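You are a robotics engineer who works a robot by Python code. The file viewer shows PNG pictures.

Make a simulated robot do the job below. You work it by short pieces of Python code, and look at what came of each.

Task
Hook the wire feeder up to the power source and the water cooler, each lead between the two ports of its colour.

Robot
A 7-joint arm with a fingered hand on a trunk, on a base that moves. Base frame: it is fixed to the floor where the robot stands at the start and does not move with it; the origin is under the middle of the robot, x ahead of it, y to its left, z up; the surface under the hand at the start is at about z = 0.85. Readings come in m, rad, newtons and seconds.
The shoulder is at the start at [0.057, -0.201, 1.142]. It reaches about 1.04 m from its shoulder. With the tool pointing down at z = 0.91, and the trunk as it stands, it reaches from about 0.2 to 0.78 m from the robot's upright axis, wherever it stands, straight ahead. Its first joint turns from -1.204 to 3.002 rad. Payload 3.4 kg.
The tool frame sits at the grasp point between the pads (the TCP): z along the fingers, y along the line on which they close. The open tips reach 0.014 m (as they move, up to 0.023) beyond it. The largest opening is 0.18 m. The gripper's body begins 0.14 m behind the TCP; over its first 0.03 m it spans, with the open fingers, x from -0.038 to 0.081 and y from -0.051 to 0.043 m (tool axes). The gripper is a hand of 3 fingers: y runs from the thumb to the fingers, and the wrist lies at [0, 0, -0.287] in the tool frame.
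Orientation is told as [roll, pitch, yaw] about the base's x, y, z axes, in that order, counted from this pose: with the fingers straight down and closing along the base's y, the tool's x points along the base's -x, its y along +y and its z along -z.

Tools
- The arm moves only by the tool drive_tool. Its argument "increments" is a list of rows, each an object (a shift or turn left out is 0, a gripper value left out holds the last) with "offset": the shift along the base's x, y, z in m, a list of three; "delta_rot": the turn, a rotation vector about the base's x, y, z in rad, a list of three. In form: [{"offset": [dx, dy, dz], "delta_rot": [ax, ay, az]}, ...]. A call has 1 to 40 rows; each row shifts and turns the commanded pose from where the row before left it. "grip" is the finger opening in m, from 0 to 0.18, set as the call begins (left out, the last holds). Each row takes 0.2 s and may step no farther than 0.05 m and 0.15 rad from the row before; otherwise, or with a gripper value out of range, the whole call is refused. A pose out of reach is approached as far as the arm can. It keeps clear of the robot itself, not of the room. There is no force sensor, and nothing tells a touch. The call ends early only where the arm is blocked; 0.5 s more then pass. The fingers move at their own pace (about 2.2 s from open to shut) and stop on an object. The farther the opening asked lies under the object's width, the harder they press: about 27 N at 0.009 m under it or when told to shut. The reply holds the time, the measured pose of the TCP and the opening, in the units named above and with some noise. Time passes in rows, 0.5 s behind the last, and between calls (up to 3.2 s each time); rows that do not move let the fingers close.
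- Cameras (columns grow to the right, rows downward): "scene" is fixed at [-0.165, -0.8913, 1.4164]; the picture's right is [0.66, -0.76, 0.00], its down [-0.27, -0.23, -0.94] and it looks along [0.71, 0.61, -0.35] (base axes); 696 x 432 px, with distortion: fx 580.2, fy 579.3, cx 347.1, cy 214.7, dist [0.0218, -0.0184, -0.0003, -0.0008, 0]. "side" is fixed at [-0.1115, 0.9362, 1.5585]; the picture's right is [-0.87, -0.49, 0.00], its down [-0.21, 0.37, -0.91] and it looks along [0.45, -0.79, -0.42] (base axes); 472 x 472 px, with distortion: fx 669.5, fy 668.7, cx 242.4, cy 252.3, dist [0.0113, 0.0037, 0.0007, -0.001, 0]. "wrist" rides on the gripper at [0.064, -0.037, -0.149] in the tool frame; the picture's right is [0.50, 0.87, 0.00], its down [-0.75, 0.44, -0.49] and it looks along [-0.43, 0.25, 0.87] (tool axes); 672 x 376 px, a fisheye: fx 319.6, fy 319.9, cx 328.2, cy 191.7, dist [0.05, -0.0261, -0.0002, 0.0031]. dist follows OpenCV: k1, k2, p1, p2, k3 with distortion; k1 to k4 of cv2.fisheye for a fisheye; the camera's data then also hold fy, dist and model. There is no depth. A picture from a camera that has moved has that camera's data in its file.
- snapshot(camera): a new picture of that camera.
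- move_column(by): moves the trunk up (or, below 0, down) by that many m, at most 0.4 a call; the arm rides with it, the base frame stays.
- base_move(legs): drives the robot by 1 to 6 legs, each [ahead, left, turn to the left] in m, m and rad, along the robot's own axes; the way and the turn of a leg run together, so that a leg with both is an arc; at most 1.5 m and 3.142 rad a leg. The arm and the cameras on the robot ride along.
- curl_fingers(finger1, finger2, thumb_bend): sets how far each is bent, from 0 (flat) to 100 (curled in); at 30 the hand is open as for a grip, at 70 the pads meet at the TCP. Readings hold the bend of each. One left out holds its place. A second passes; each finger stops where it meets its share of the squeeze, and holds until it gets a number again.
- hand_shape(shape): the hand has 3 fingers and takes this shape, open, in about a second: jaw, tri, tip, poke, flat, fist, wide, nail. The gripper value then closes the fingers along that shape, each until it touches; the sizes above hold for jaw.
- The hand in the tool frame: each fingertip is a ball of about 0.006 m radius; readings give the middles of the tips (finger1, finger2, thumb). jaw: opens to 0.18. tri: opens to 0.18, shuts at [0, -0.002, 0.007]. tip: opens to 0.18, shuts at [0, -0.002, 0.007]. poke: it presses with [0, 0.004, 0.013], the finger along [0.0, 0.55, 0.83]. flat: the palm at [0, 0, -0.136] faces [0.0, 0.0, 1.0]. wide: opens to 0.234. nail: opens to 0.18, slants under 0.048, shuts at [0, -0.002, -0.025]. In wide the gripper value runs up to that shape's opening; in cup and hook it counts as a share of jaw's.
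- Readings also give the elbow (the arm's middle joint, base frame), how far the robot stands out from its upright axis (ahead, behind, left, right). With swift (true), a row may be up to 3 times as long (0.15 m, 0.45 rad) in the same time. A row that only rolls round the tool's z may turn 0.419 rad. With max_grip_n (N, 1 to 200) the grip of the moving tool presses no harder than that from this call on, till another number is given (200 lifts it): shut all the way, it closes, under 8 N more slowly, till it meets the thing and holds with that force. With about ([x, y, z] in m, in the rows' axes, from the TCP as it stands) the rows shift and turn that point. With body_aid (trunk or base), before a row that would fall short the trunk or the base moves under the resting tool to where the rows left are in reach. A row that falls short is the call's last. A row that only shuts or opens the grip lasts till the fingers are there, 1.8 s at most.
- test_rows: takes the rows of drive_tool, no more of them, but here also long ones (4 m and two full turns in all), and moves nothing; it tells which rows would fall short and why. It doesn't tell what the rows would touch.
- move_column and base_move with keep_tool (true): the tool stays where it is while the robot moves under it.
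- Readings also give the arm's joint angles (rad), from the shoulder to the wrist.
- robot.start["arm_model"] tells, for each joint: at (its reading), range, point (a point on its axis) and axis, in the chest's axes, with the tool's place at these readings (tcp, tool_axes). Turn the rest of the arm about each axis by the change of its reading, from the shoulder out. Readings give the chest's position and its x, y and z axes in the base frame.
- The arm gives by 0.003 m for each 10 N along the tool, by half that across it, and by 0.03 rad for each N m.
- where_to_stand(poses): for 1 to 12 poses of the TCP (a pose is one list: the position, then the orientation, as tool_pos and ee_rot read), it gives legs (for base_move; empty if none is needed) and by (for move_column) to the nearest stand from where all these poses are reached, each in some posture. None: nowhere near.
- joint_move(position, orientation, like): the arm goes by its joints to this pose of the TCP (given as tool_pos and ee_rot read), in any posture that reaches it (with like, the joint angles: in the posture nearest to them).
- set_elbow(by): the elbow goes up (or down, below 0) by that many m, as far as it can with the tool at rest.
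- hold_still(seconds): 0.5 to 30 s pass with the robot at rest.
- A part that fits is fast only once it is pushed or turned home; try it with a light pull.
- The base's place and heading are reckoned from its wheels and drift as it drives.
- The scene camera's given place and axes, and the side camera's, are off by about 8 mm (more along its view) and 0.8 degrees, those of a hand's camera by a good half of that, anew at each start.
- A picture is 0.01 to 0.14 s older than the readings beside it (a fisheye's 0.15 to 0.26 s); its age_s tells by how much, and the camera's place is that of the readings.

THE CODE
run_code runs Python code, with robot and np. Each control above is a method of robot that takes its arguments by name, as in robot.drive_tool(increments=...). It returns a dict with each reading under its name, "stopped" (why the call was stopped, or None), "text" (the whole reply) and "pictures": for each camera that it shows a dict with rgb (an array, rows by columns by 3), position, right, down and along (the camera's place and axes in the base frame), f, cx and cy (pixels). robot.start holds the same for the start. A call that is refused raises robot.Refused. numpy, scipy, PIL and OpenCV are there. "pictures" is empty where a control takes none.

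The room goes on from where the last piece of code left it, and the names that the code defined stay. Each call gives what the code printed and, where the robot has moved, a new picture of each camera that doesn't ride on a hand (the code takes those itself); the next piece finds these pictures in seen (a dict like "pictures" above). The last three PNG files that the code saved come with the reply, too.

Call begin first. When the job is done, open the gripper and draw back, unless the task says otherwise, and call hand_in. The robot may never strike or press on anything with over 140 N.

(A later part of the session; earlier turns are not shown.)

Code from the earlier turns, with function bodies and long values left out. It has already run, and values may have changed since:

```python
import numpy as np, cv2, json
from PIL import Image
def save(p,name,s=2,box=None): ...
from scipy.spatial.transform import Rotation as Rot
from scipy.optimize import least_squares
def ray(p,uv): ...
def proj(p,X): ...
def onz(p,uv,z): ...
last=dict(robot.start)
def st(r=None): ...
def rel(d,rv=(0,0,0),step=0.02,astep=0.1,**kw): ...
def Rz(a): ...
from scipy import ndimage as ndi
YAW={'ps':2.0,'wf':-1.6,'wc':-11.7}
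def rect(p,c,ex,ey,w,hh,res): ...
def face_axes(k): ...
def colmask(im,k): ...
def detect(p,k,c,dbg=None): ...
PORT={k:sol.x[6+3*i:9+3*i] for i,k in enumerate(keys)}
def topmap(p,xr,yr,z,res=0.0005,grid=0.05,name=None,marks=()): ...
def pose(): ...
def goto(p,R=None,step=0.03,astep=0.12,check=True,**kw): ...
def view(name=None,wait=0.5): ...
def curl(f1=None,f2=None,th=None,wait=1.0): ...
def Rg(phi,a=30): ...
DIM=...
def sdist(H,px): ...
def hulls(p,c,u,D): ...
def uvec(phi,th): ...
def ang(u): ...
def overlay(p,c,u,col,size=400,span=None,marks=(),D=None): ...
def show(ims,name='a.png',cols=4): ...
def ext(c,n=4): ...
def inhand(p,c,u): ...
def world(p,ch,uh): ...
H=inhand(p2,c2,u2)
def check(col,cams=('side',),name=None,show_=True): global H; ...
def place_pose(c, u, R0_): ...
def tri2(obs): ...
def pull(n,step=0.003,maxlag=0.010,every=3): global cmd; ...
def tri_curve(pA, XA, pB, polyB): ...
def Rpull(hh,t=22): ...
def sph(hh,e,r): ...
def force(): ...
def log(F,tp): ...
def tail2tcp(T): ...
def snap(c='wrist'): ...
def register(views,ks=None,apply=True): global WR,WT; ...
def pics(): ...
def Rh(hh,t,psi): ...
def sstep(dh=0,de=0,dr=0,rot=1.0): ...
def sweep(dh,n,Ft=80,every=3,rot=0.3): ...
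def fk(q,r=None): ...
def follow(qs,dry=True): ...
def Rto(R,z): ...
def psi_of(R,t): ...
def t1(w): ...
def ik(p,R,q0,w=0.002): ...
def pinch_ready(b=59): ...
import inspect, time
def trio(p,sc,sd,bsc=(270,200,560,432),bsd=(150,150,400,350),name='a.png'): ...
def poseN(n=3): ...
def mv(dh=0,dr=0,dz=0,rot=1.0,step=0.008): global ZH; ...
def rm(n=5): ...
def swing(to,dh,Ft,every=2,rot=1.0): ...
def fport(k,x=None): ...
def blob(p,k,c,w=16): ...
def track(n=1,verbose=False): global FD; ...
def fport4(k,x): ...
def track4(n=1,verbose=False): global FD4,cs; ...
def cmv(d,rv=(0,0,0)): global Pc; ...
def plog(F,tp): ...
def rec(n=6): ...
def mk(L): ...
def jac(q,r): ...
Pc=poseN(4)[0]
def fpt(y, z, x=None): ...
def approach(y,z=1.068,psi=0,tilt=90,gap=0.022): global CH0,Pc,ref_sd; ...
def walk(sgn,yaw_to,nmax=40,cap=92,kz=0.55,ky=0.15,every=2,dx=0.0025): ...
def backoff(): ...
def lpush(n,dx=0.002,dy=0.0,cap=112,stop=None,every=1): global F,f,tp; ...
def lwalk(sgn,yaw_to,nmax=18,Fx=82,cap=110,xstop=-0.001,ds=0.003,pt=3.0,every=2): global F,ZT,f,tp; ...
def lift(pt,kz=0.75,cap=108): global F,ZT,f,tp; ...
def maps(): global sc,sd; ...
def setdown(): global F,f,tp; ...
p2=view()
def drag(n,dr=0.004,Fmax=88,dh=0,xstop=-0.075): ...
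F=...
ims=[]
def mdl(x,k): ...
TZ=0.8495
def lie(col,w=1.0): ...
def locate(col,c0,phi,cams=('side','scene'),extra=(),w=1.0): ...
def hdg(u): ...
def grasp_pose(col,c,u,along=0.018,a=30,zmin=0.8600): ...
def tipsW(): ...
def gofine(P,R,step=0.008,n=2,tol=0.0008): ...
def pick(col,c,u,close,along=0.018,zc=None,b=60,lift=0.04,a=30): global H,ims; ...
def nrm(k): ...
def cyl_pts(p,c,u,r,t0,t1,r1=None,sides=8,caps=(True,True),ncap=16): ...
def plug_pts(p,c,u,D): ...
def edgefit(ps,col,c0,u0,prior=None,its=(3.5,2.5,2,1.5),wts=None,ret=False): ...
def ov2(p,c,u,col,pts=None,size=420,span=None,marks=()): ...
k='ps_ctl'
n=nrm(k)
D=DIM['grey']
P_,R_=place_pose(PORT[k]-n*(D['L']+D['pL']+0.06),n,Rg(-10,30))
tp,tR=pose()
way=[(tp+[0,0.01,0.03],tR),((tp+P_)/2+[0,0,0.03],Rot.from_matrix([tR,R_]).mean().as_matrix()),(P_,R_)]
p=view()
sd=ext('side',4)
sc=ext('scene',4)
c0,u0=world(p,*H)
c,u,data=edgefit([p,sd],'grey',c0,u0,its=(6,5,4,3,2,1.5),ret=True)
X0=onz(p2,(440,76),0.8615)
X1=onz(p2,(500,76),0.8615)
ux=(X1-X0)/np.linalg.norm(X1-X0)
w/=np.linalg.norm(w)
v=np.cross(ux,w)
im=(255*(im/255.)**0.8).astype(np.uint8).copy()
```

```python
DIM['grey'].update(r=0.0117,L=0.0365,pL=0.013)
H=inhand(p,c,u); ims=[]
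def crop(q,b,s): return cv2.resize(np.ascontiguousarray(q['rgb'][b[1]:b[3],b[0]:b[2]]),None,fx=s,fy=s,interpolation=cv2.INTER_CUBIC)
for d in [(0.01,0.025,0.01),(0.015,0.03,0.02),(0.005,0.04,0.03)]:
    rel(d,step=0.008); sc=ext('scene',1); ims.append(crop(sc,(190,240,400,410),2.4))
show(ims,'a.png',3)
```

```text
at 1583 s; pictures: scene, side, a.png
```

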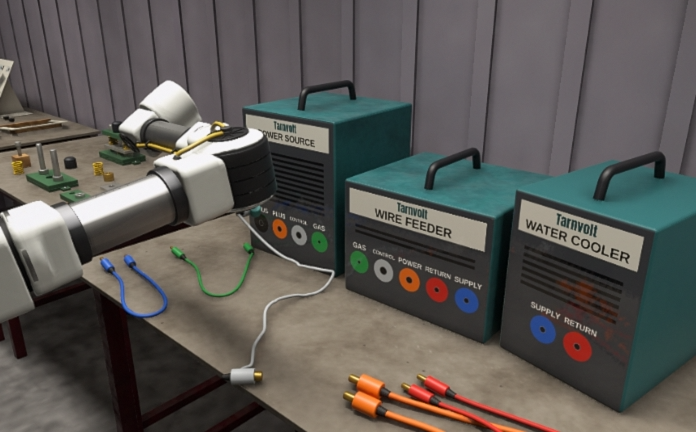

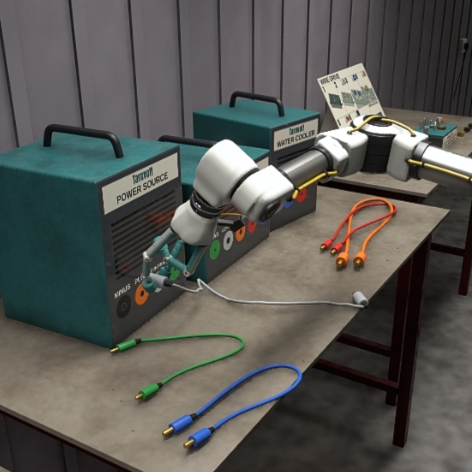

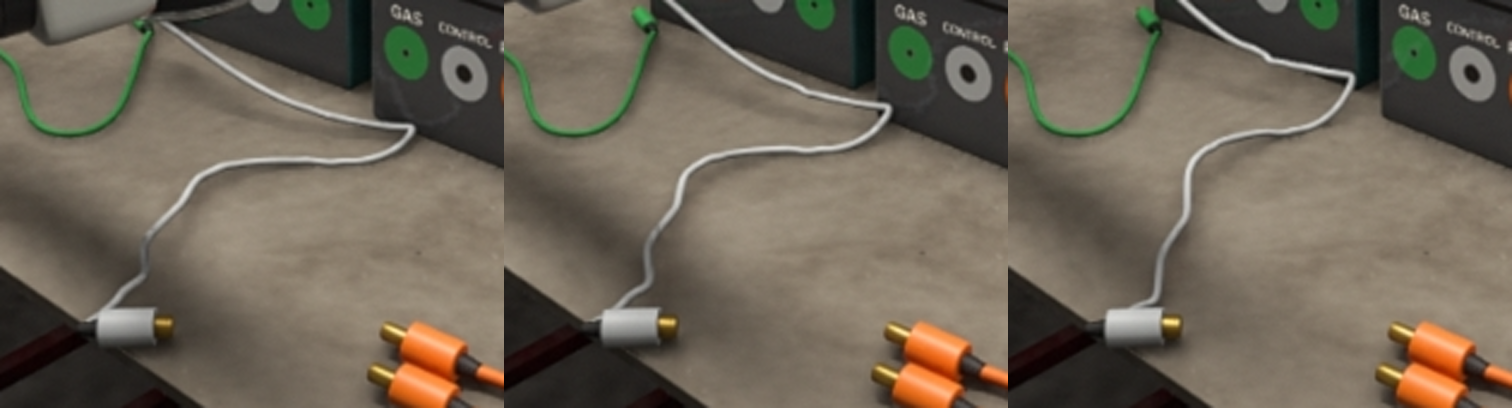

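```python
def plug_pts(p,c,u,D):
    P,Q=cyl_pts(p,c,u,D['r'],0,D['L'])
    P3,Q3=cyl_pts(p,c,u,D.get('r1',0.0037),-0.0135,-0.001,r1=D.get('r0',0.0053),sides=5,caps=(False,False))
    if (p['position']-c)@u>0: P3=P3[:0]; Q3=Q3[:0]
    P2,Q2=cyl_pts(p,c,u,D['pr'],D['L'],D['L']+D['pL']-D['pr']*0.4,sides=5,caps=(False,False))
    # rounded nose: outline of a ball
    B=c+(D['L']+D['pL']-D['pr']*0.85)*u; o=p['position']-B; o/=np.linalg.norm(o); e1=u-(u@o)*o; e1/=np.linalg.norm(e1); e2=np.cross(o,e1); A=np.linspace(-1.0,1.0,5); rr=D['pr']
    P4=np.array([B+rr*(np.cos(a)*e1+np.sin(a)*e2) for a in A]); Q4=np.array([B+rr*(np.cos(a+.02)*e1+np.sin(a+.02)*e2) for a in A])
    return np.vstack([P,P3,P2,P4]),np.vstack([Q,Q3,Q2,Q4]),len(P)+len(P3)
def portreg(p,k,others=()):
    # shift the picture's centre so that the known port falls on the port that is seen
    e=[]
    for kk in (k,)+tuple(others):
        d=detect(p,kk,PORT[kk])
        if d: e.append(d[0]-proj(p,PORT[kk]))
        if e and kk==k and p['model']=='fisheye': break
    q=dict(p)
    if e: e=np.mean(e,0); q['cx']=p['cx']+e[0]; q['cy']=p['cy']+e[1]; q['reg']=e
    else: q['reg']=None
    return q
def viewN(n=3):
    p=view(); ps=[p]+[view(wait=0) for i in range(n-1)]; q=dict(p); q['rgb']=np.mean([a['rgb'].astype(float) for a in ps],0).round().astype(np.uint8)
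    for key in('position','tp'): q[key]=np.mean([a[key] for a in ps],0)
    return q
P_,R_=place_pose(PORT[k]-n*(D['L']+D['pL']+0.035),n,Rg(-10,30))
goto(P_,R_,step=0.008,astep=0.08)
p=viewN(); sd=ext('side',5); c0,u0=world(p,*H); out=[]
for dp in (0,8):
    u1=uvec(np.arctan2(u0[1],u0[0]),np.arcsin(u0[2])+np.radians(dp))
    c,u,data=edgefit([p,sd],'grey',c0+0.018*(u0-u1),u1,its=(5,4,3,2,1.5),ret=True); print(c,ang(u),inhand(p,c,u))
    out+=[ov2(d[0],c,u,'grey',d[1][d[3]],size=500) for d in data]
show(out,'a.png',2); save(p,'b.png',1.5); print(portreg(p,k)['reg'],portreg(sd,k,('ps_plus','ps_gas'))['reg'])
```

```text
[ 0.563  -0.0422  0.9238] [1.1 2.3] (array([ 0.0071,  0.0106, -0.0037]), array([-0.8159, -0.2972,  0.496 ]))
[ 0.5631 -0.0422  0.9238] [1.  2.2] (array([ 0.007 ,  0.0105, -0.0037]), array([-0.8152, -0.2981,  0.4965]))
None [-0.0053  0.0774]
at 1587 s; pictures: scene, side, a.png, b.png
```

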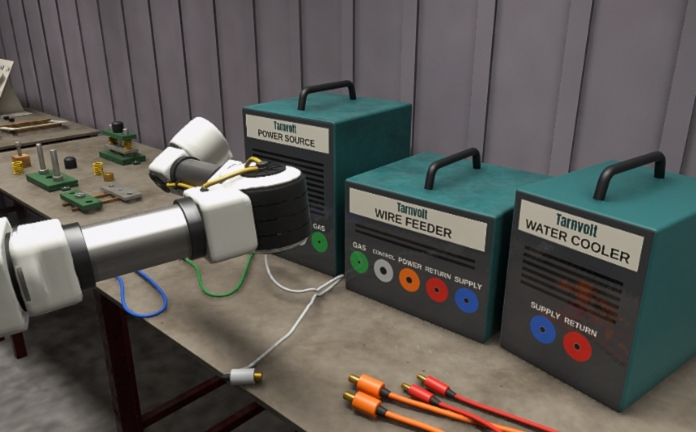

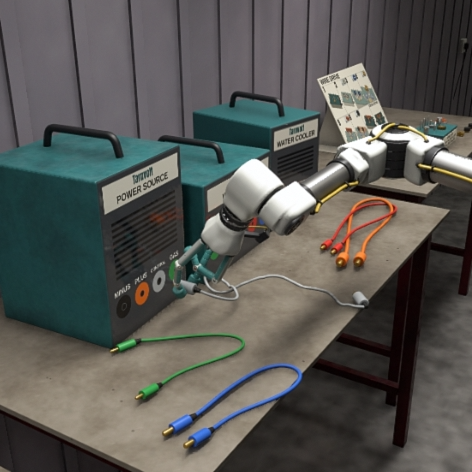

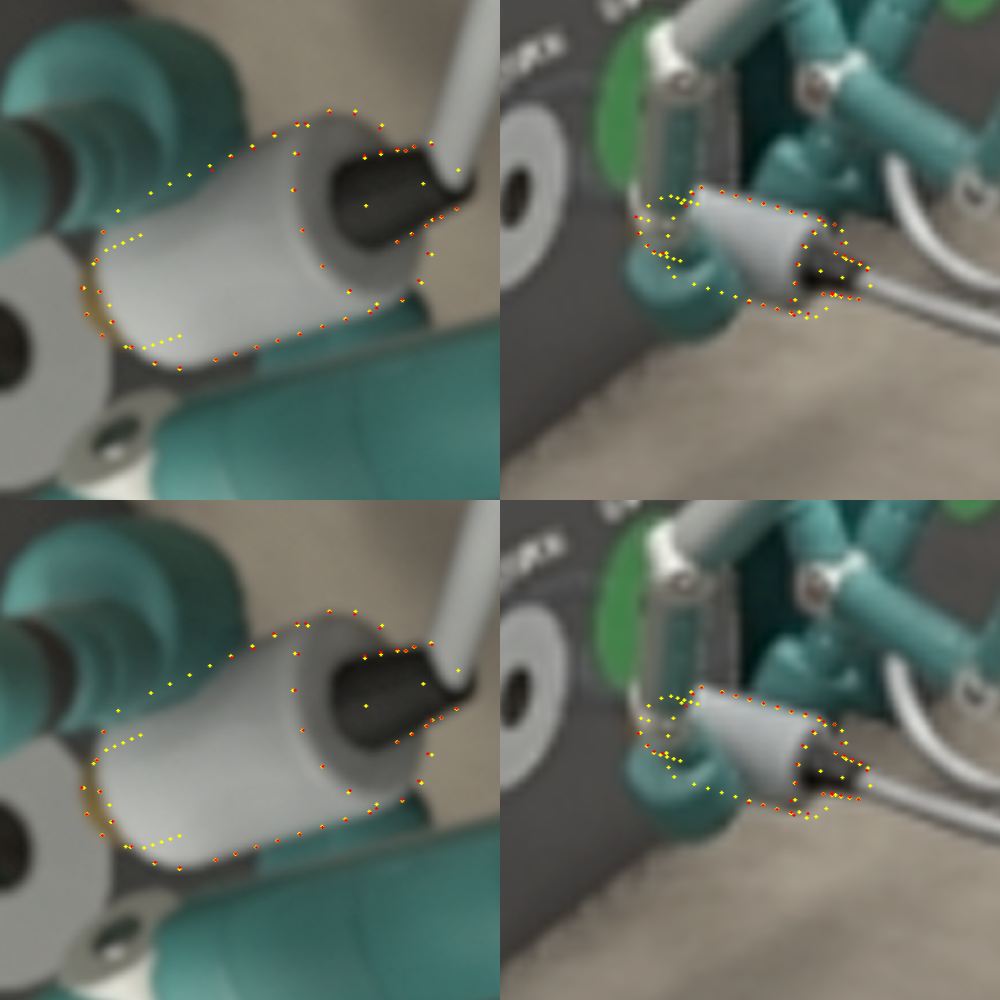

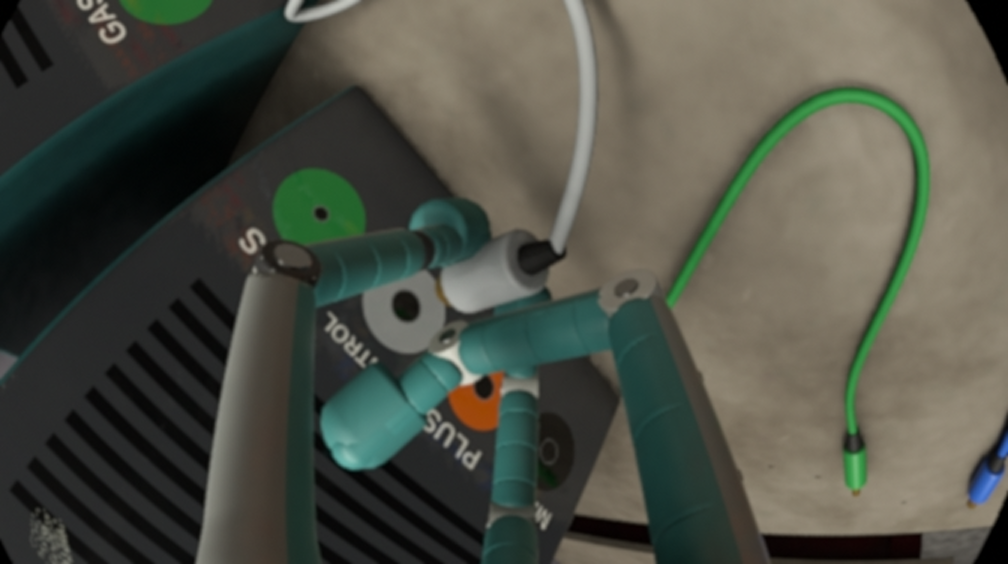

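```python
HOLE={'gas':0.0036,'ctl':0.008,'pow':0.0065,'plus':0.0065,'sup':0.005,'ret':0.005}
def holefit(p,k,rng=(7,4,2.5,1.5),mask=None):
    # pixel shift of the seen port (hole rim and disc rim) against its known place
    ex,ey=face_axes(k); im=ndi.gaussian_filter(p['rgb'].astype(float),(0.5,0.5,0)); e=np.zeros(2); A=np.linspace(0,2*np.pi,24,endpoint=False)
    fish=p['model']=='fisheye'; cm=colmask(im,k)
    lum=cm if k[3:]!='ctl' else im.min(2)
    a=[];n=[];sg=[]
    for r,s_ in((HOLE[k[3:]],1),(0.022,-1)):
        if s_==1 and not fish: continue
        X=PORT[k]+r*(np.cos(A)[:,None]*ex+np.sin(A)[:,None]*ey); X2=PORT[k]+r*(np.cos(A+.02)[:,None]*ex+np.sin(A+.02)[:,None]*ey)
        uv=proj(p,X); t=proj(p,X2)-uv; t/=np.linalg.norm(t,axis=1)[:,None]; nn=np.c_[-t[:,1],t[:,0]]; nn*=np.sign(((uv-proj(p,PORT[k]))*nn).sum(1))[:,None]
        a.append(uv);n.append(nn);sg+=[s_]*len(A)
    a=np.vstack(a);n=np.vstack(n);sg=np.array(sg)
    for R_ in rng:
        if not fish: R_=max(R_*0.4,1.3)
        s=np.arange(-R_-0.5,R_+0.51,0.25); G=a[:,None]+e+s[None,:,None]*n[:,None]
        V=ndi.map_coordinates(lum,[G[...,1],G[...,0]],order=1,mode='nearest'); g=(V[:,4:]-V[:,:-4])*sg[:,None]; ss=s[2:-2]; j=g.argmax(1); gm=g.max(1)
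        gg=np.clip(g-0.6*gm[:,None],0,None)*(abs(ss[None]-ss[j][:,None])<1.3); off=(gg*ss).sum(1)/(gg.sum(1)+1e-9)
        dk=a+e+n*(off-sg*2.2)[:,None]; C=np.stack([ndi.map_coordinates(im[...,i],[dk[:,1],dk[:,0]],order=1,mode='nearest') for i in range(3)],-1)
        ok=(j>0)&(j<len(ss)-1)&(gm>0.45*np.percentile(gm,85))&(gm>4)&~((C[:,1]>C[:,0]*1.3+4)&(C[:,2]>C[:,0]*1.2+4)&(abs(C[:,1]-C[:,2])<0.25*C[:,1]))
        if mask is not None: ok&=sdist(mask,a+e)>2.0
        if ok.sum()<7: return None,0
        M=np.c_[n,sg==1,sg==-1][ok]; so=least_squares(lambda x:np.r_[(M@x-off[ok])/0.3,x[2:]/0.35],np.zeros(4),loss='cauchy'); e=e+so.x[:2]
    return e,int((abs(so.fun[:-2])<1.5).sum())
def regd(p,k,c,u,col,others=()):
    Hb=hulls(p,c,u,DIM[col]); mask=cv2.convexHull(np.vstack(Hb[:2]).astype(np.float32))[:,0].astype(float)
    try: sdist(mask,np.zeros((1,2)))
    except Exception: mask=Hb[0]
    if sdist(mask,mask.mean(0)[None])[0]>0: mask=mask[::-1]
    if p['model']=='fisheye': e,m=holefit(p,k,mask=mask)
    else:
        es=[holefit(p,kk,mask=mask) for kk in (k,)+tuple(others)]; es=[a for a in es if a[1]>=17]
        e,m=(np.median([a[0] for a in es],0),len(es)) if es else (None,0)
    q=dict(p); q['reg']=(None if e is None else e.round(1),m)
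    if e is not None: q['cx']=p['cx']+e[0]; q['cy']=p['cy']+e[1]
    return q
def rings(k):
    ex,ey=face_axes(k); A=np.linspace(0,2*np.pi,8,endpoint=False)
    return [PORT[k]+r*(np.cos(a)*ex+np.sin(a)*ey) for r in(HOLE[k[3:]],0.022) for a in A]
def measure(col,k,cams=('side',),pw=0.0015,draw=True,its=(4,3,2,1.5)):
    # plug pose against port k; gives gap of the pin tip to the face, lateral (left) and height error of the tip, yaw and pitch errors
    global H,M_
    p=viewN(2); c0,u0=world(p,*H); sib=tuple(kk for kk in PORT if kk[:2]==k[:2] and kk!=k)
    ps=[regd(p,k,c0,u0,col)]+[regd(ext(cn,3),k,c0,u0,col,sib) for cn in cams]
    # the port offset seen by the wrist is a pose error of the hand: move camera and hand together
    q=ps[0]; dirv=ray(q,proj(q,PORT[k]))-ray(p,proj(q,PORT[k])); off=dirv*np.linalg.norm(PORT[k]-p['position'])
    off=-off if q['reg'][0] is not None else np.zeros(3)
    p=dict(p); p['position']=p['position']-off; p['tp']=p['tp']-off; p['reg']=q['reg']; ps[0]=p; c0=c0-off
    c,u,data=edgefit(ps,col,c0,u0,prior=lambda c,u:np.r_[(c-c0)/pw,(u-u0)/0.06],its=its,ret=True)
    H=inhand(p,c,u); D=DIM[col]; n=nrm(k); tip=c+u*(D['L']+D['pL'])-PORT[k]; lf=np.cross([0,0,1.],n)
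    M_=dict(c=c,u=u,p=p,gap=-tip@n,dy=tip@lf,dz=tip[2],yaw=hdg(u)-YAW[k[:2]],pitch=np.degrees(np.arcsin(u[2])))
    print('gap %.1f dy %.1f dz %.1f yaw %.1f pitch %.1f'%(M_['gap']*1e3,M_['dy']*1e3,M_['dz']*1e3,M_['yaw'],M_['pitch']),'| hand',(H[0]*1e3).round(1),'off',(off*1e3).round(1),[q['reg'] for q in ps])
    if draw: ims.extend(ov2(d[0],c,u,col,d[1][d[3]],size=330,span=130 if d[0]['model']=='fisheye' else 60,marks=rings(k)) for d in data)
    return M_
def align(col,k,gap,rot=True,step=0.006):
    D=DIM[col]; n=nrm(k); p=M_['p']
    if rot: P_,R_=place_pose(PORT[k]-n*(D['L']+D['pL']+gap),n,p['tR'])
    else: R_=p['tR']; P_=p['tp']+(PORT[k]-n*gap)-(M_['c']+M_['u']*(D['L']+D['pL']))
    rel(P_-p['tp'],Rot.from_matrix(R_@p['tR'].T).as_rotvec(),step=step,astep=0.06)
H=inhand(p,c,u); ims=[]
measure('grey',k); align('grey',k,0.015); measure('grey',k); align('grey',k,0.004); measure('grey',k)
show(ims,'a.png',4)
```

```text
gap 37.0 dy -0.2 dz 3.1 yaw -1.4 pitch 2.8 | hand [ 6.7 10.9 -2.7] off [-0.9 -0.2 -1.7] [(array([ 1.8, -1.9]), 25), (array([-0.1,  0.1]), 2)]
gap 15.5 dy -0.3 dz 0.5 yaw 0.1 pitch -0.1 | hand [ 6.9 10.9 -2.9] off [-0.6  0.5 -0.7] [(array([ 1.5, -0.3]), 20), (array([-0.1,  0.1]), 2)]
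gap 4.3 dy -0.7 dz 0.3 yaw -0.0 pitch 0.2 | hand [ 6.7 11.1 -2.5] off [-0.9  1.  -0.6] [(array([2.2, 0.2]), 14), (array([-0.1,  0.1]), 1)]
at 1591 s; pictures: scene, side, a.png
```

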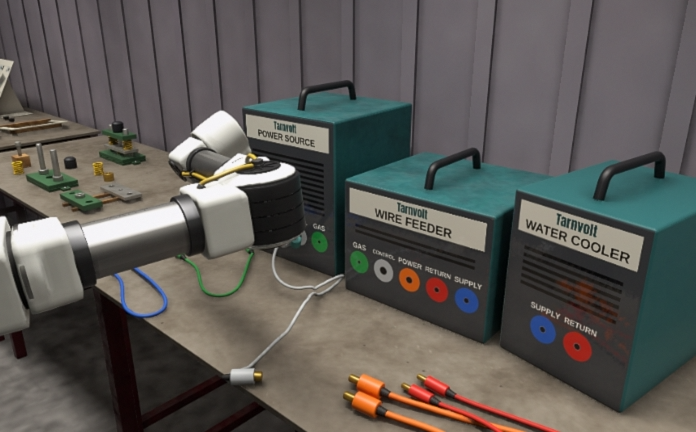

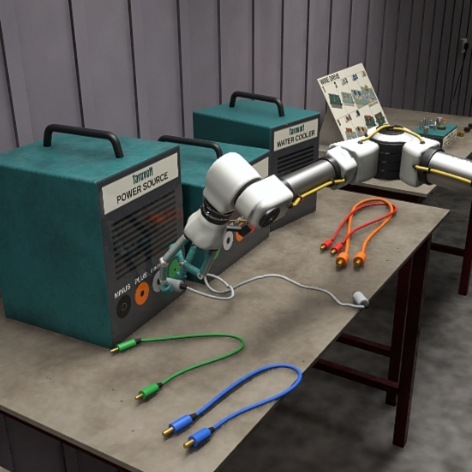

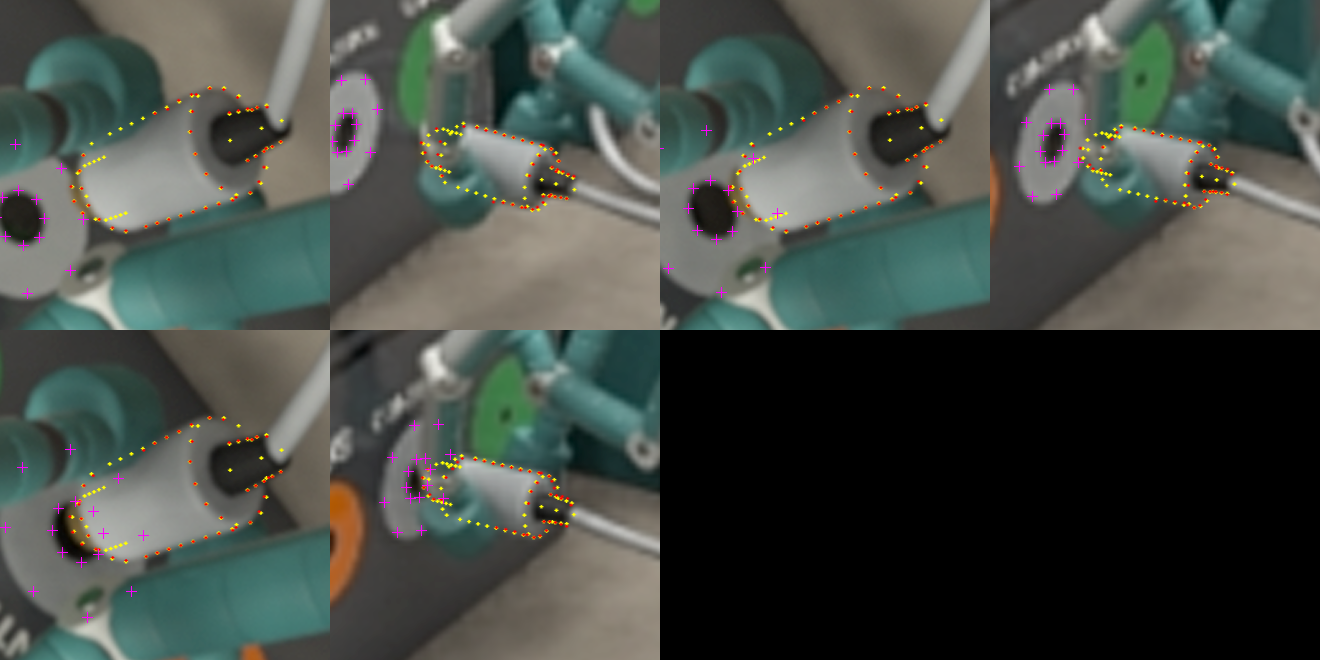

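```python
def push(col,k,nmax=12,ds=0.002,Fcap=22,meas=2):
    global Pc,F
    n=nrm(k); Pc=poseN(4)[0]; P0=Pc.copy()
    for i in range(nmax):
        F,tp=cmv(n*ds); tp,tR=poseN(3); lag=Pc-tp; F=tR@(np.array([6667,6667,3333])*(tR.T@lag))
        print('cmd %.0f moved %.1f lag'%((i+1)*ds*1e3,(tp-P0)@n*1e3),(lag*1e3).round(1),'F',F.round(),'tips',(np.array(last['fingertips'][1:])*1e3).round().astype(int).tolist())
        if i%meas==meas-1: measure(col,k,its=(3,2,1.5))
        if F@n>Fcap: break
align('grey',k,0.003,rot=False); ims=[]
push('grey',k,nmax=10)
show(ims,'a.png',4); save(M_['p'],'b.png',1.5)
```

```text
cmd 2 moved 2.5 lag [-0.5 -0.1  0.3] F [-2. -1.  1.] tips [[-10, 19, 6], [0, -8, 8]]
cmd 4 moved 3.2 lag [ 0.8 -0.3  0.3] F [ 5. -2.  2.] tips [[-10, 19, 6], [0, -8, 8]]
gap -1.7 dy 0.2 dz 0.0 yaw -0.2 pitch 0.2 | hand [ 6.7 11.1 -2.6] off [-1.3 -0.1 -1.7] [(array([ 2.5, -2.3]), 11), (array([-0.1,  0.2]), 1)]
cmd 6 moved 5.1 lag [ 0.9  0.1 -1.9] F [ 2.  1. -7.] tips [[-8, 20, 7], [0, -8, 8]]
cmd 8 moved 6.4 lag [ 1.6 -0.5 -2.6] F [ 6. -3. -8.] tips [[-9, 21, 7], [0, -7, 8]]
gap -1.9 dy 1.1 dz 0.4 yaw 0.1 pitch -1.5 | hand [ 7.6 11.9 -4.2] off [0. 0. 0.] [(None, 0), (array([-0.1,  0.2]), 1)]
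cmd 10 moved 6.5 lag [ 3.5  0.7 -2.1] F [17.  5. -4.] tips [[-8, 22, 7], [0, -7, 8]]
cmd 12 moved 6.8 lag [ 5.2  0.5 -0.8] F [30.  4.  4.] tips [[-7, 21, 6], [0, -7, 8]]
gap 0.6 dy 0.9 dz -1.2 yaw 1.8 pitch -2.7 | hand [ 9.6 11.4 -6.7] off [0. 0. 0.] [(None, 0), (array([-0.1,  0.2]), 1)]
at 1596 s; pictures: scene, side, a.png, b.png
```

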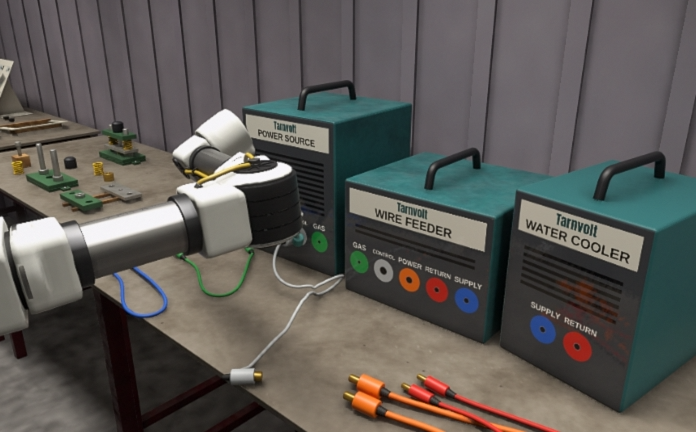

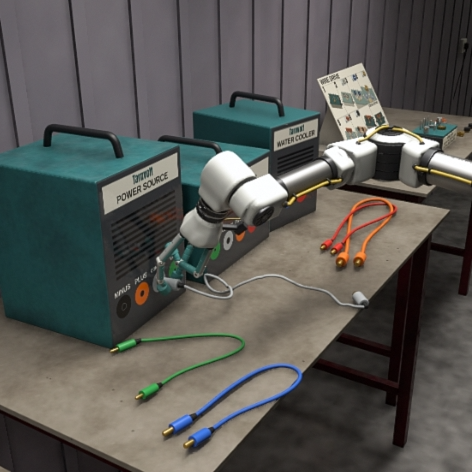

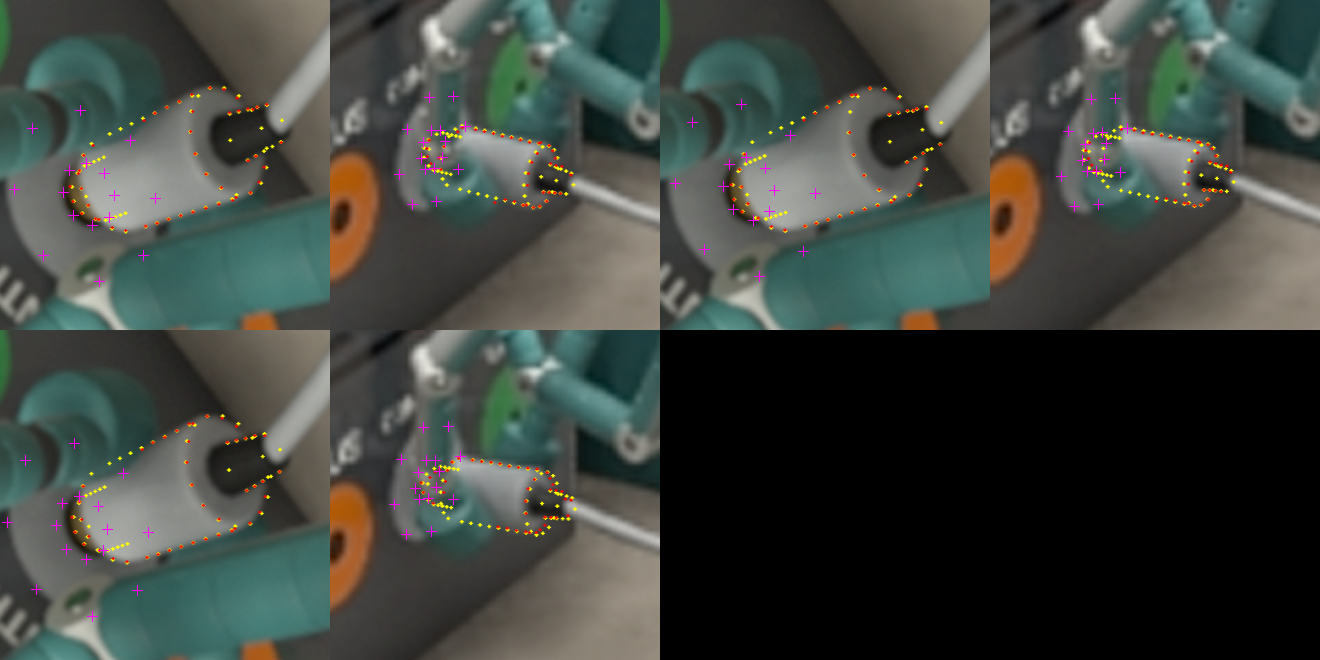

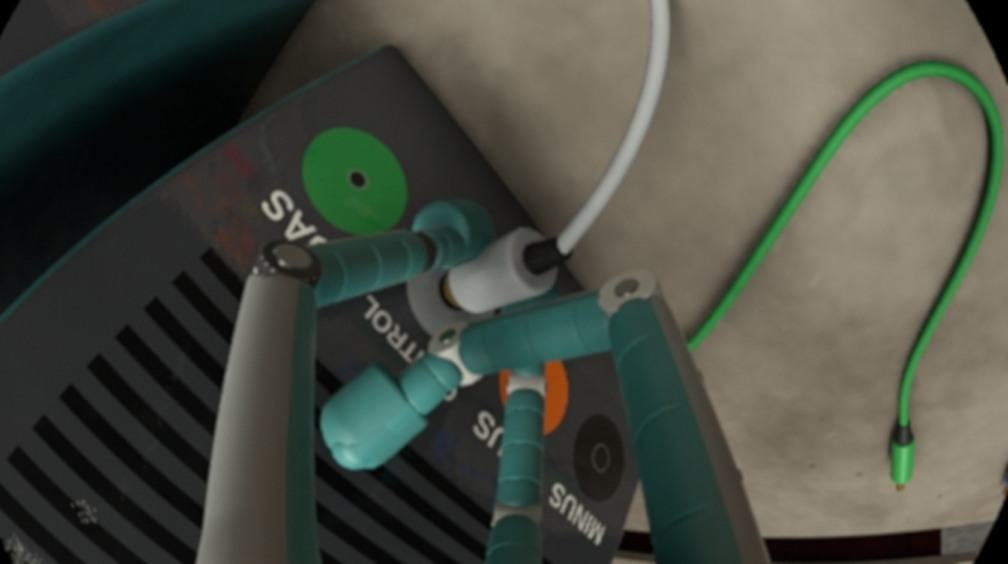

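```python
F,tp=cmv(-nrm(k)*0.003)
def faceview(p,k,res=0.00008,W=0.056,e=None,marks=()):
    ex,ey=face_axes(k); q=dict(p)
    if e is not None: q['cx']=p['cx']+e[0]; q['cy']=p['cy']+e[1]
    im,X=rect(q,PORT[k],ex,ey,W,W,res); im=(255*(im/255.)**0.6).astype(np.uint8).copy(); m=im.shape[0]/2
    for r in(HOLE[k[3:]],0.022):
        for a in np.linspace(0,2*np.pi,24,endpoint=False): cv2.circle(im,(int(m+r/res*np.cos(a)),int(m+r/res*np.sin(a))),2,(255,0,255),-1)
    for i in range(-10,11): cv2.line(im,(int(m)-(8 if i%5==0 else 3),int(m+i*0.001/res)),(int(m)+(8 if i%5==0 else 3),int(m+i*0.001/res)),(0,255,255),1)
    return im
p=viewN(5); e,m=holefit(p,'ps_gas'); print(e,m, (p['position']-PORT[k]).round(3))
Image.fromarray(faceview(p,k,e=e)).save('a.png'); save(p,'b.png',8,(260,130,400,240))
```

```text
[0.5512 0.175 ] 27 [-0.15  -0.062  0.119]
at 1597 s; pictures: scene, side, a.png, b.png
```

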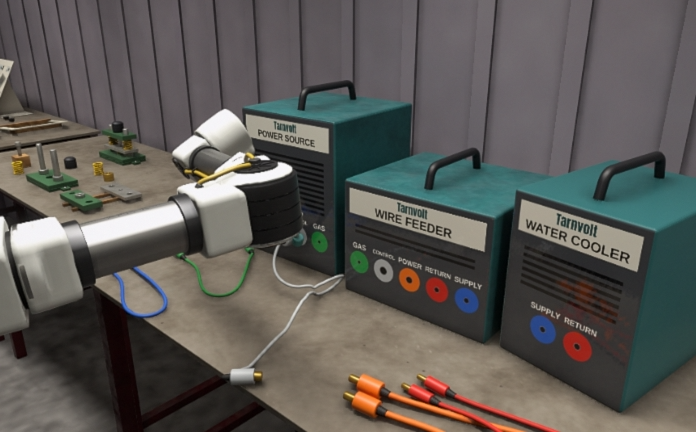

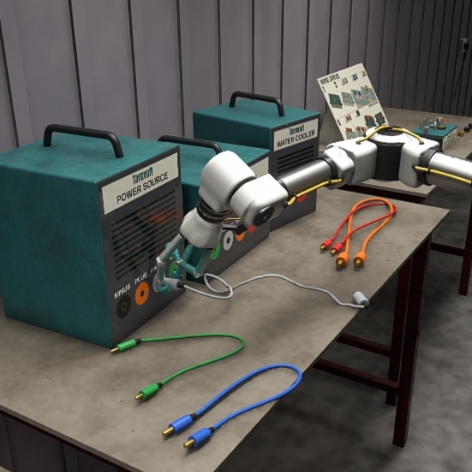

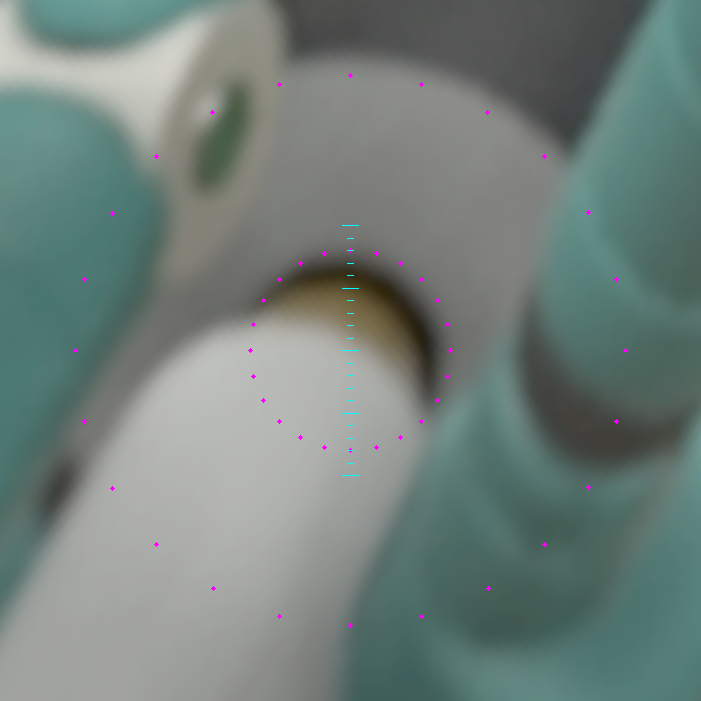

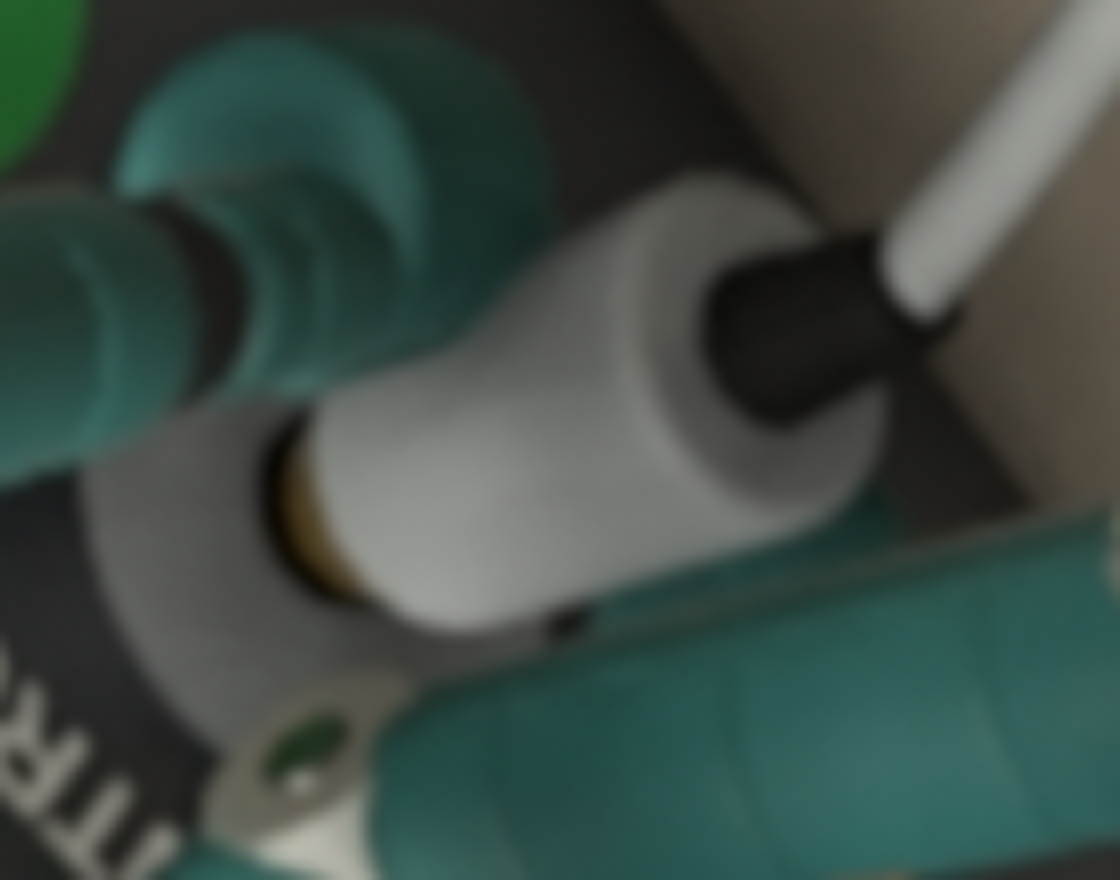

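```python
DIM['grey']['pL']=0.0115
def plug_pts(p,c,u,D):
    P,Q=cyl_pts(p,c,u,D['r'],0,D['L'])
    P3,Q3=cyl_pts(p,c,u,D.get('r1',0.0037),-0.0135,-0.001,r1=D.get('r0',0.0053),sides=5,caps=(False,False))
    if (p['position']-c)@u>0: P3=P3[:0]; Q3=Q3[:0]
    P2,Q2=cyl_pts(p,c,u,D['pr'],D['L'],D['L']+D['pL']-0.002,sides=5,caps=(False,False))
    return np.vstack([P,P3,P2]),np.vstack([Q,Q3,Q2]),len(P)+len(P3)
def rings(k):
    ex,ey=face_axes(k); A=np.linspace(0,2*np.pi,8,endpoint=False)
    return [PORT[k]+r*(np.cos(a)*ex+np.sin(a)*ey) for r in(HOLE[k[3:]],0.023) for a in A]
src=inspect.getsource(holefit).replace('(0.022,-1)','(0.023,-1)'); exec(src)
rel(-nrm(k)*0.010,step=0.005); ims=[]
measure('grey',k,pw=0.004); align('grey',k,0.008); measure('grey',k,pw=0.003); measure('grey',k,pw=0.003)
show(ims,'a.png',4); st()
```

```text
gap 7.7 dy 3.8 dz -1.2 yaw 3.9 pitch -2.4 | hand [ 8.3 11.3 -4.3] off [-0.7 -0.2 -1. ] [(array([ 1.2, -1.4]), 22), (array([-0.1,  0.1]), 1)]
gap 7.0 dy 0.6 dz -0.1 yaw -0.1 pitch 0.4 | hand [ 8.3 11.2 -4.4] off [-0.4  0.3 -0.5] [(array([ 1. , -0.3]), 20), (array([-0.1,  0.1]), 1)]
gap 7.3 dy 0.6 dz -0.0 yaw -0.1 pitch 0.4 | hand [ 8.4 11.1 -4.5] off [-0.3  0.3 -0.3] [(array([ 0.8, -0.1]), 20), (array([-0.1,  0.1]), 1)]
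t 1600.5 pos [0.61, -0.0527, 0.9261] rot [-0.291, -0.486, 0.401] open 0.073 bend [100.0, 65.0, 70.0] 
 tips [[-0.0386, -0.0221, -0.0703], [-0.0067, 0.0212, 0.0065], [-0.0002, -0.0068, 0.0079]] 
 q [1.777, 0.389, -1.696, 1.723, 1.068, -1.445, -0.504] elbow [0.2845, -0.3496, 1.1723]
at 1600 s; pictures: scene, side, a.png
```

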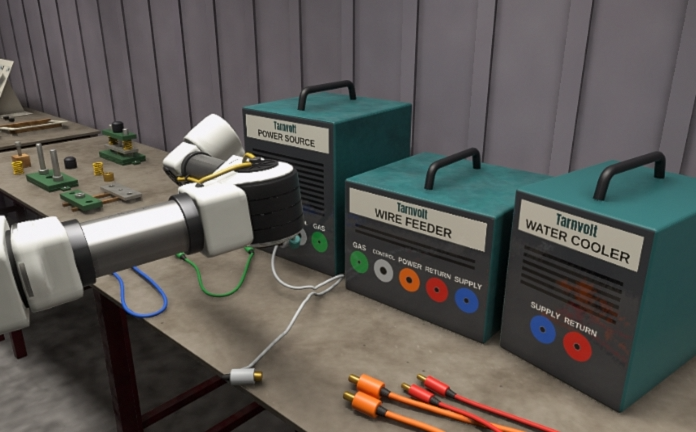

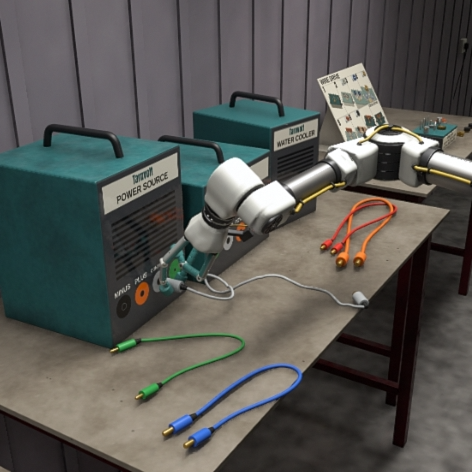

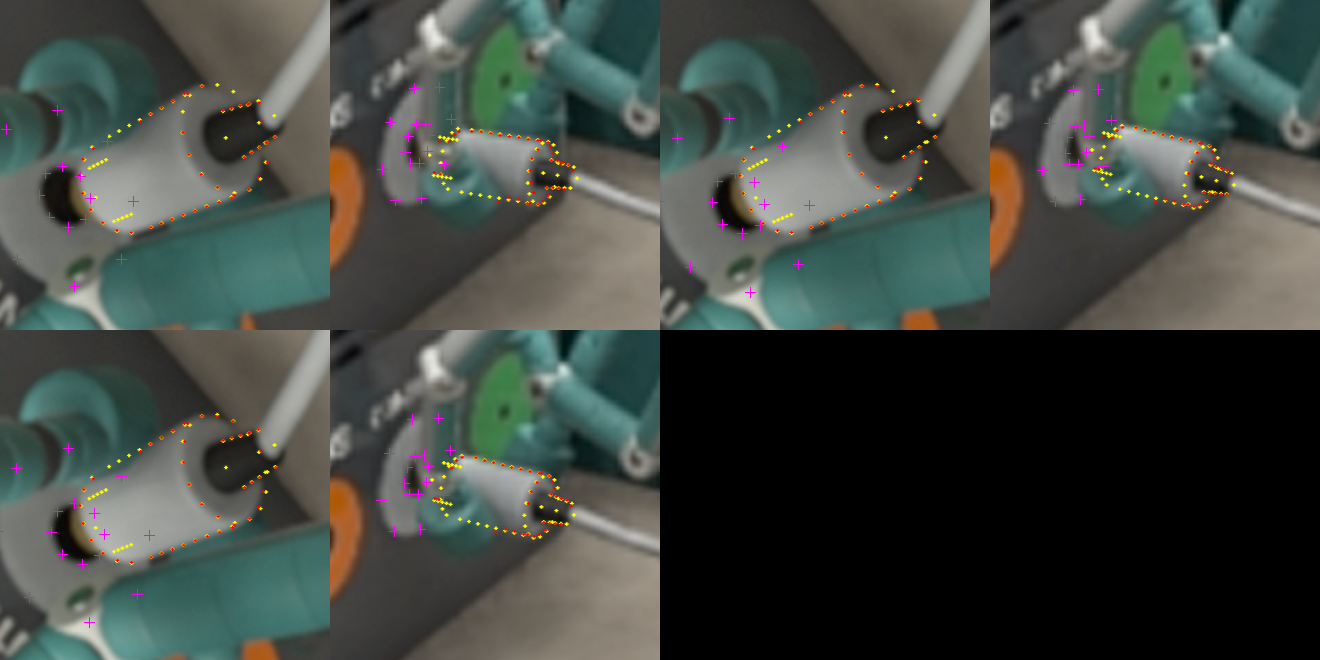

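```python
def peck(col,k,dy,dz,g0=0.002,n=4,ds=0.0015,Fcap=14,nb=None):
    global Pc,F
    nn=nrm(k); lf=np.cross([0,0,1.],nn); D=DIM[col]
    rel(nn*(M_['gap']-g0)+lf*(dy-M_['dy'])+np.array([0,0,dz-M_['dz']]),step=0.004)
    Pc=poseN(4)[0]; P0=Pc.copy(); out=[]
    for i in range(n):
        F,tp=cmv(nn*ds); p=viewN(3); tp,tR=p['tp'],p['tR']; lag=Pc-tp; F=tR@(np.array([6667,6667,3333])*(tR.T@lag))
        e=holefit(p,nb)[0] if nb else None
        print('cmd %.1f moved %.1f lag'%((i+1)*ds*1e3,(tp-P0)@nn*1e3),(lag*1e3).round(1),'F',F.round(),(np.array(last['fingertips'][1:])*1e3).round().astype(int).tolist(),e)
        out.append(faceview(p,k,res=0.00012,W=0.04,e=e))
        if F@nn>Fcap: break
    return out
out=peck('grey',k,-0.0003,0.001,n=6,nb='ps_gas'); show(out,'a.png',3)
```

```text
cmd 1.5 moved 3.1 lag [-1.6 -0.7  1.2] F [-8. -5.  3.] [[-7, 21, 6], [0, -7, 8]] [ 1.9292 -0.5631]
cmd 3.0 moved 2.0 lag [1.  0.8 1. ] F [7. 5. 5.] [[-7, 21, 6], [0, -7, 8]] [ 0.5368 -3.2361]
cmd 4.5 moved 4.6 lag [-0.  -0.8 -0.7] F [-1. -5. -3.] [[-7, 21, 6], [0, -7, 8]] [-0.8473  0.2763]
cmd 6.0 moved 5.1 lag [0.9 0.5 0.3] F [6. 4. 2.] [[-7, 21, 6], [0, -7, 8]] [-0.5377 -1.9963]
cmd 7.5 moved 8.1 lag [-0.5 -0.8  0.1] F [-3. -5. -0.] [[-5, 21, 8], [0, -7, 8]] [0.1244 1.4891]
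cmd 9.0 moved 7.7 lag [1.3 1.2 1.6] F [10.  7.  8.] [[-5, 21, 8], [0, -7, 8]] [ 1.0141 -3.236 ]
at 1608 s; pictures: scene, side, a.png
```

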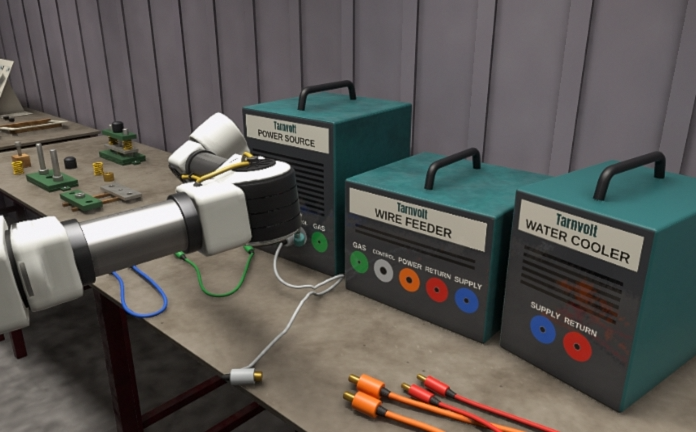

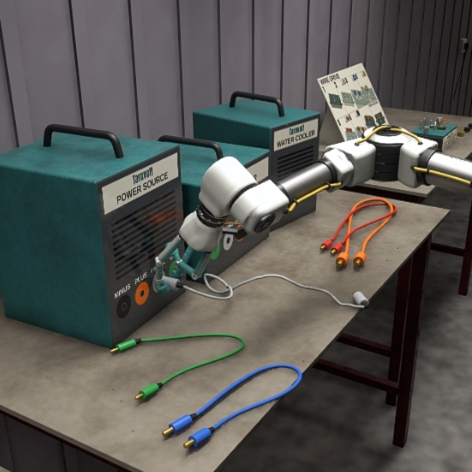

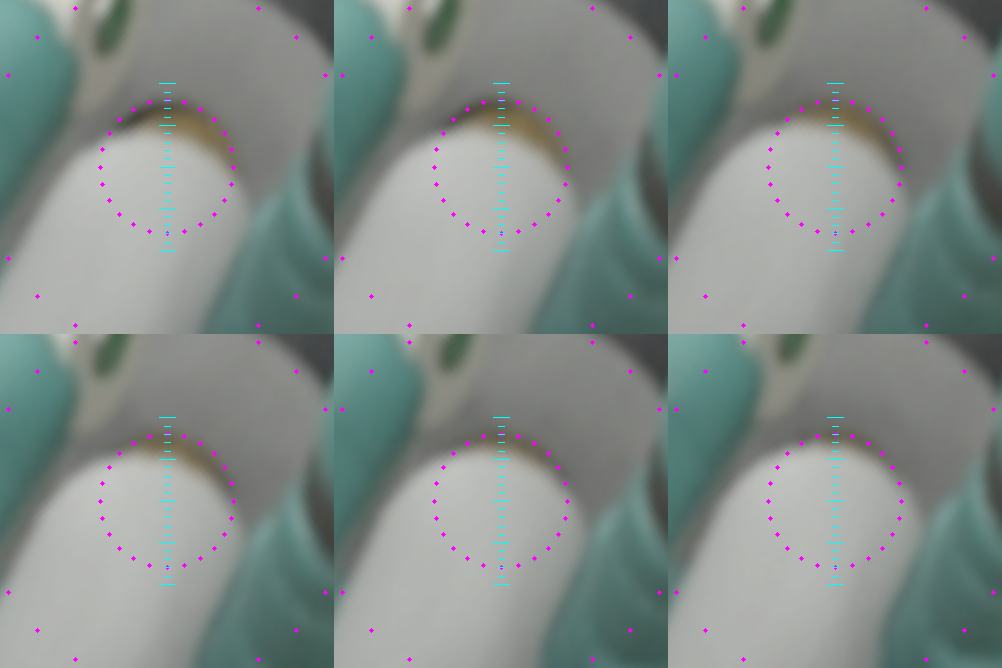

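```python
def more(col,k,n=4,ds=0.0015,Fcap=25,nb=None):
    global Pc,F
    nn=nrm(k); out=[]
    for i in range(n):
        F,tp=cmv(nn*ds); p=viewN(3); tp,tR=p['tp'],p['tR']; lag=Pc-tp; F=tR@(np.array([6667,6667,3333])*(tR.T@lag))
        e=holefit(p,nb)[0] if nb else None
        print('lag',(lag*1e3).round(1),'F',F.round(),(np.array(last['fingertips'][1:])*1e3).round().astype(int).tolist(),e)
        out.append(faceview(p,k,res=0.00018,W=0.06,e=e))
        if F@nn>Fcap: break
    return out
out=more('grey',k,n=6,nb='ps_gas'); show(out,'a.png',3); ims=[]; measure('grey',k,pw=0.004); show(ims,'b.png',2); save(M_['p'],'c.png',6,(240,120,410,250))
```

```text
lag [ 0.5  0.7 -0.5] F [ 2.  5. -1.] [[-5, 21, 6], [0, -7, 8]] [-0.2006 -0.4825]
lag [1.2 1.  1.1] F [9. 7. 6.] [[-5, 21, 6], [0, -7, 8]] [ 0.8407 -2.3543]
lag [0.8 1.2 0.6] F [5. 8. 3.] [[-5, 21, 6], [0, -7, 8]] [-1.8435 -0.6578]
lag [3.8 0.7 1.3] F [24.  5. 11.] [[-4, 21, 6], [0, -7, 8]] [ 1.1677 -2.3523]
lag [3.3 1.  1. ] F [21.  7.  9.] [[-4, 21, 6], [0, -7, 8]] [-0.0555 -1.3388]
lag [4.2 1.2 0.7] F [25.  9.  9.] [[-2, 21, 5], [0, -7, 8]] [-0.6291 -1.5736]
gap -6.0 dy -0.1 dz 0.6 yaw 4.7 pitch 2.9 | hand [13.  10.4 -5.3] off [0. 0. 0.] [(None, 0), (array([-0.1,  0.1]), 1)]
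at 1614 s; pictures: scene, side, a.png, b.png, c.png
```

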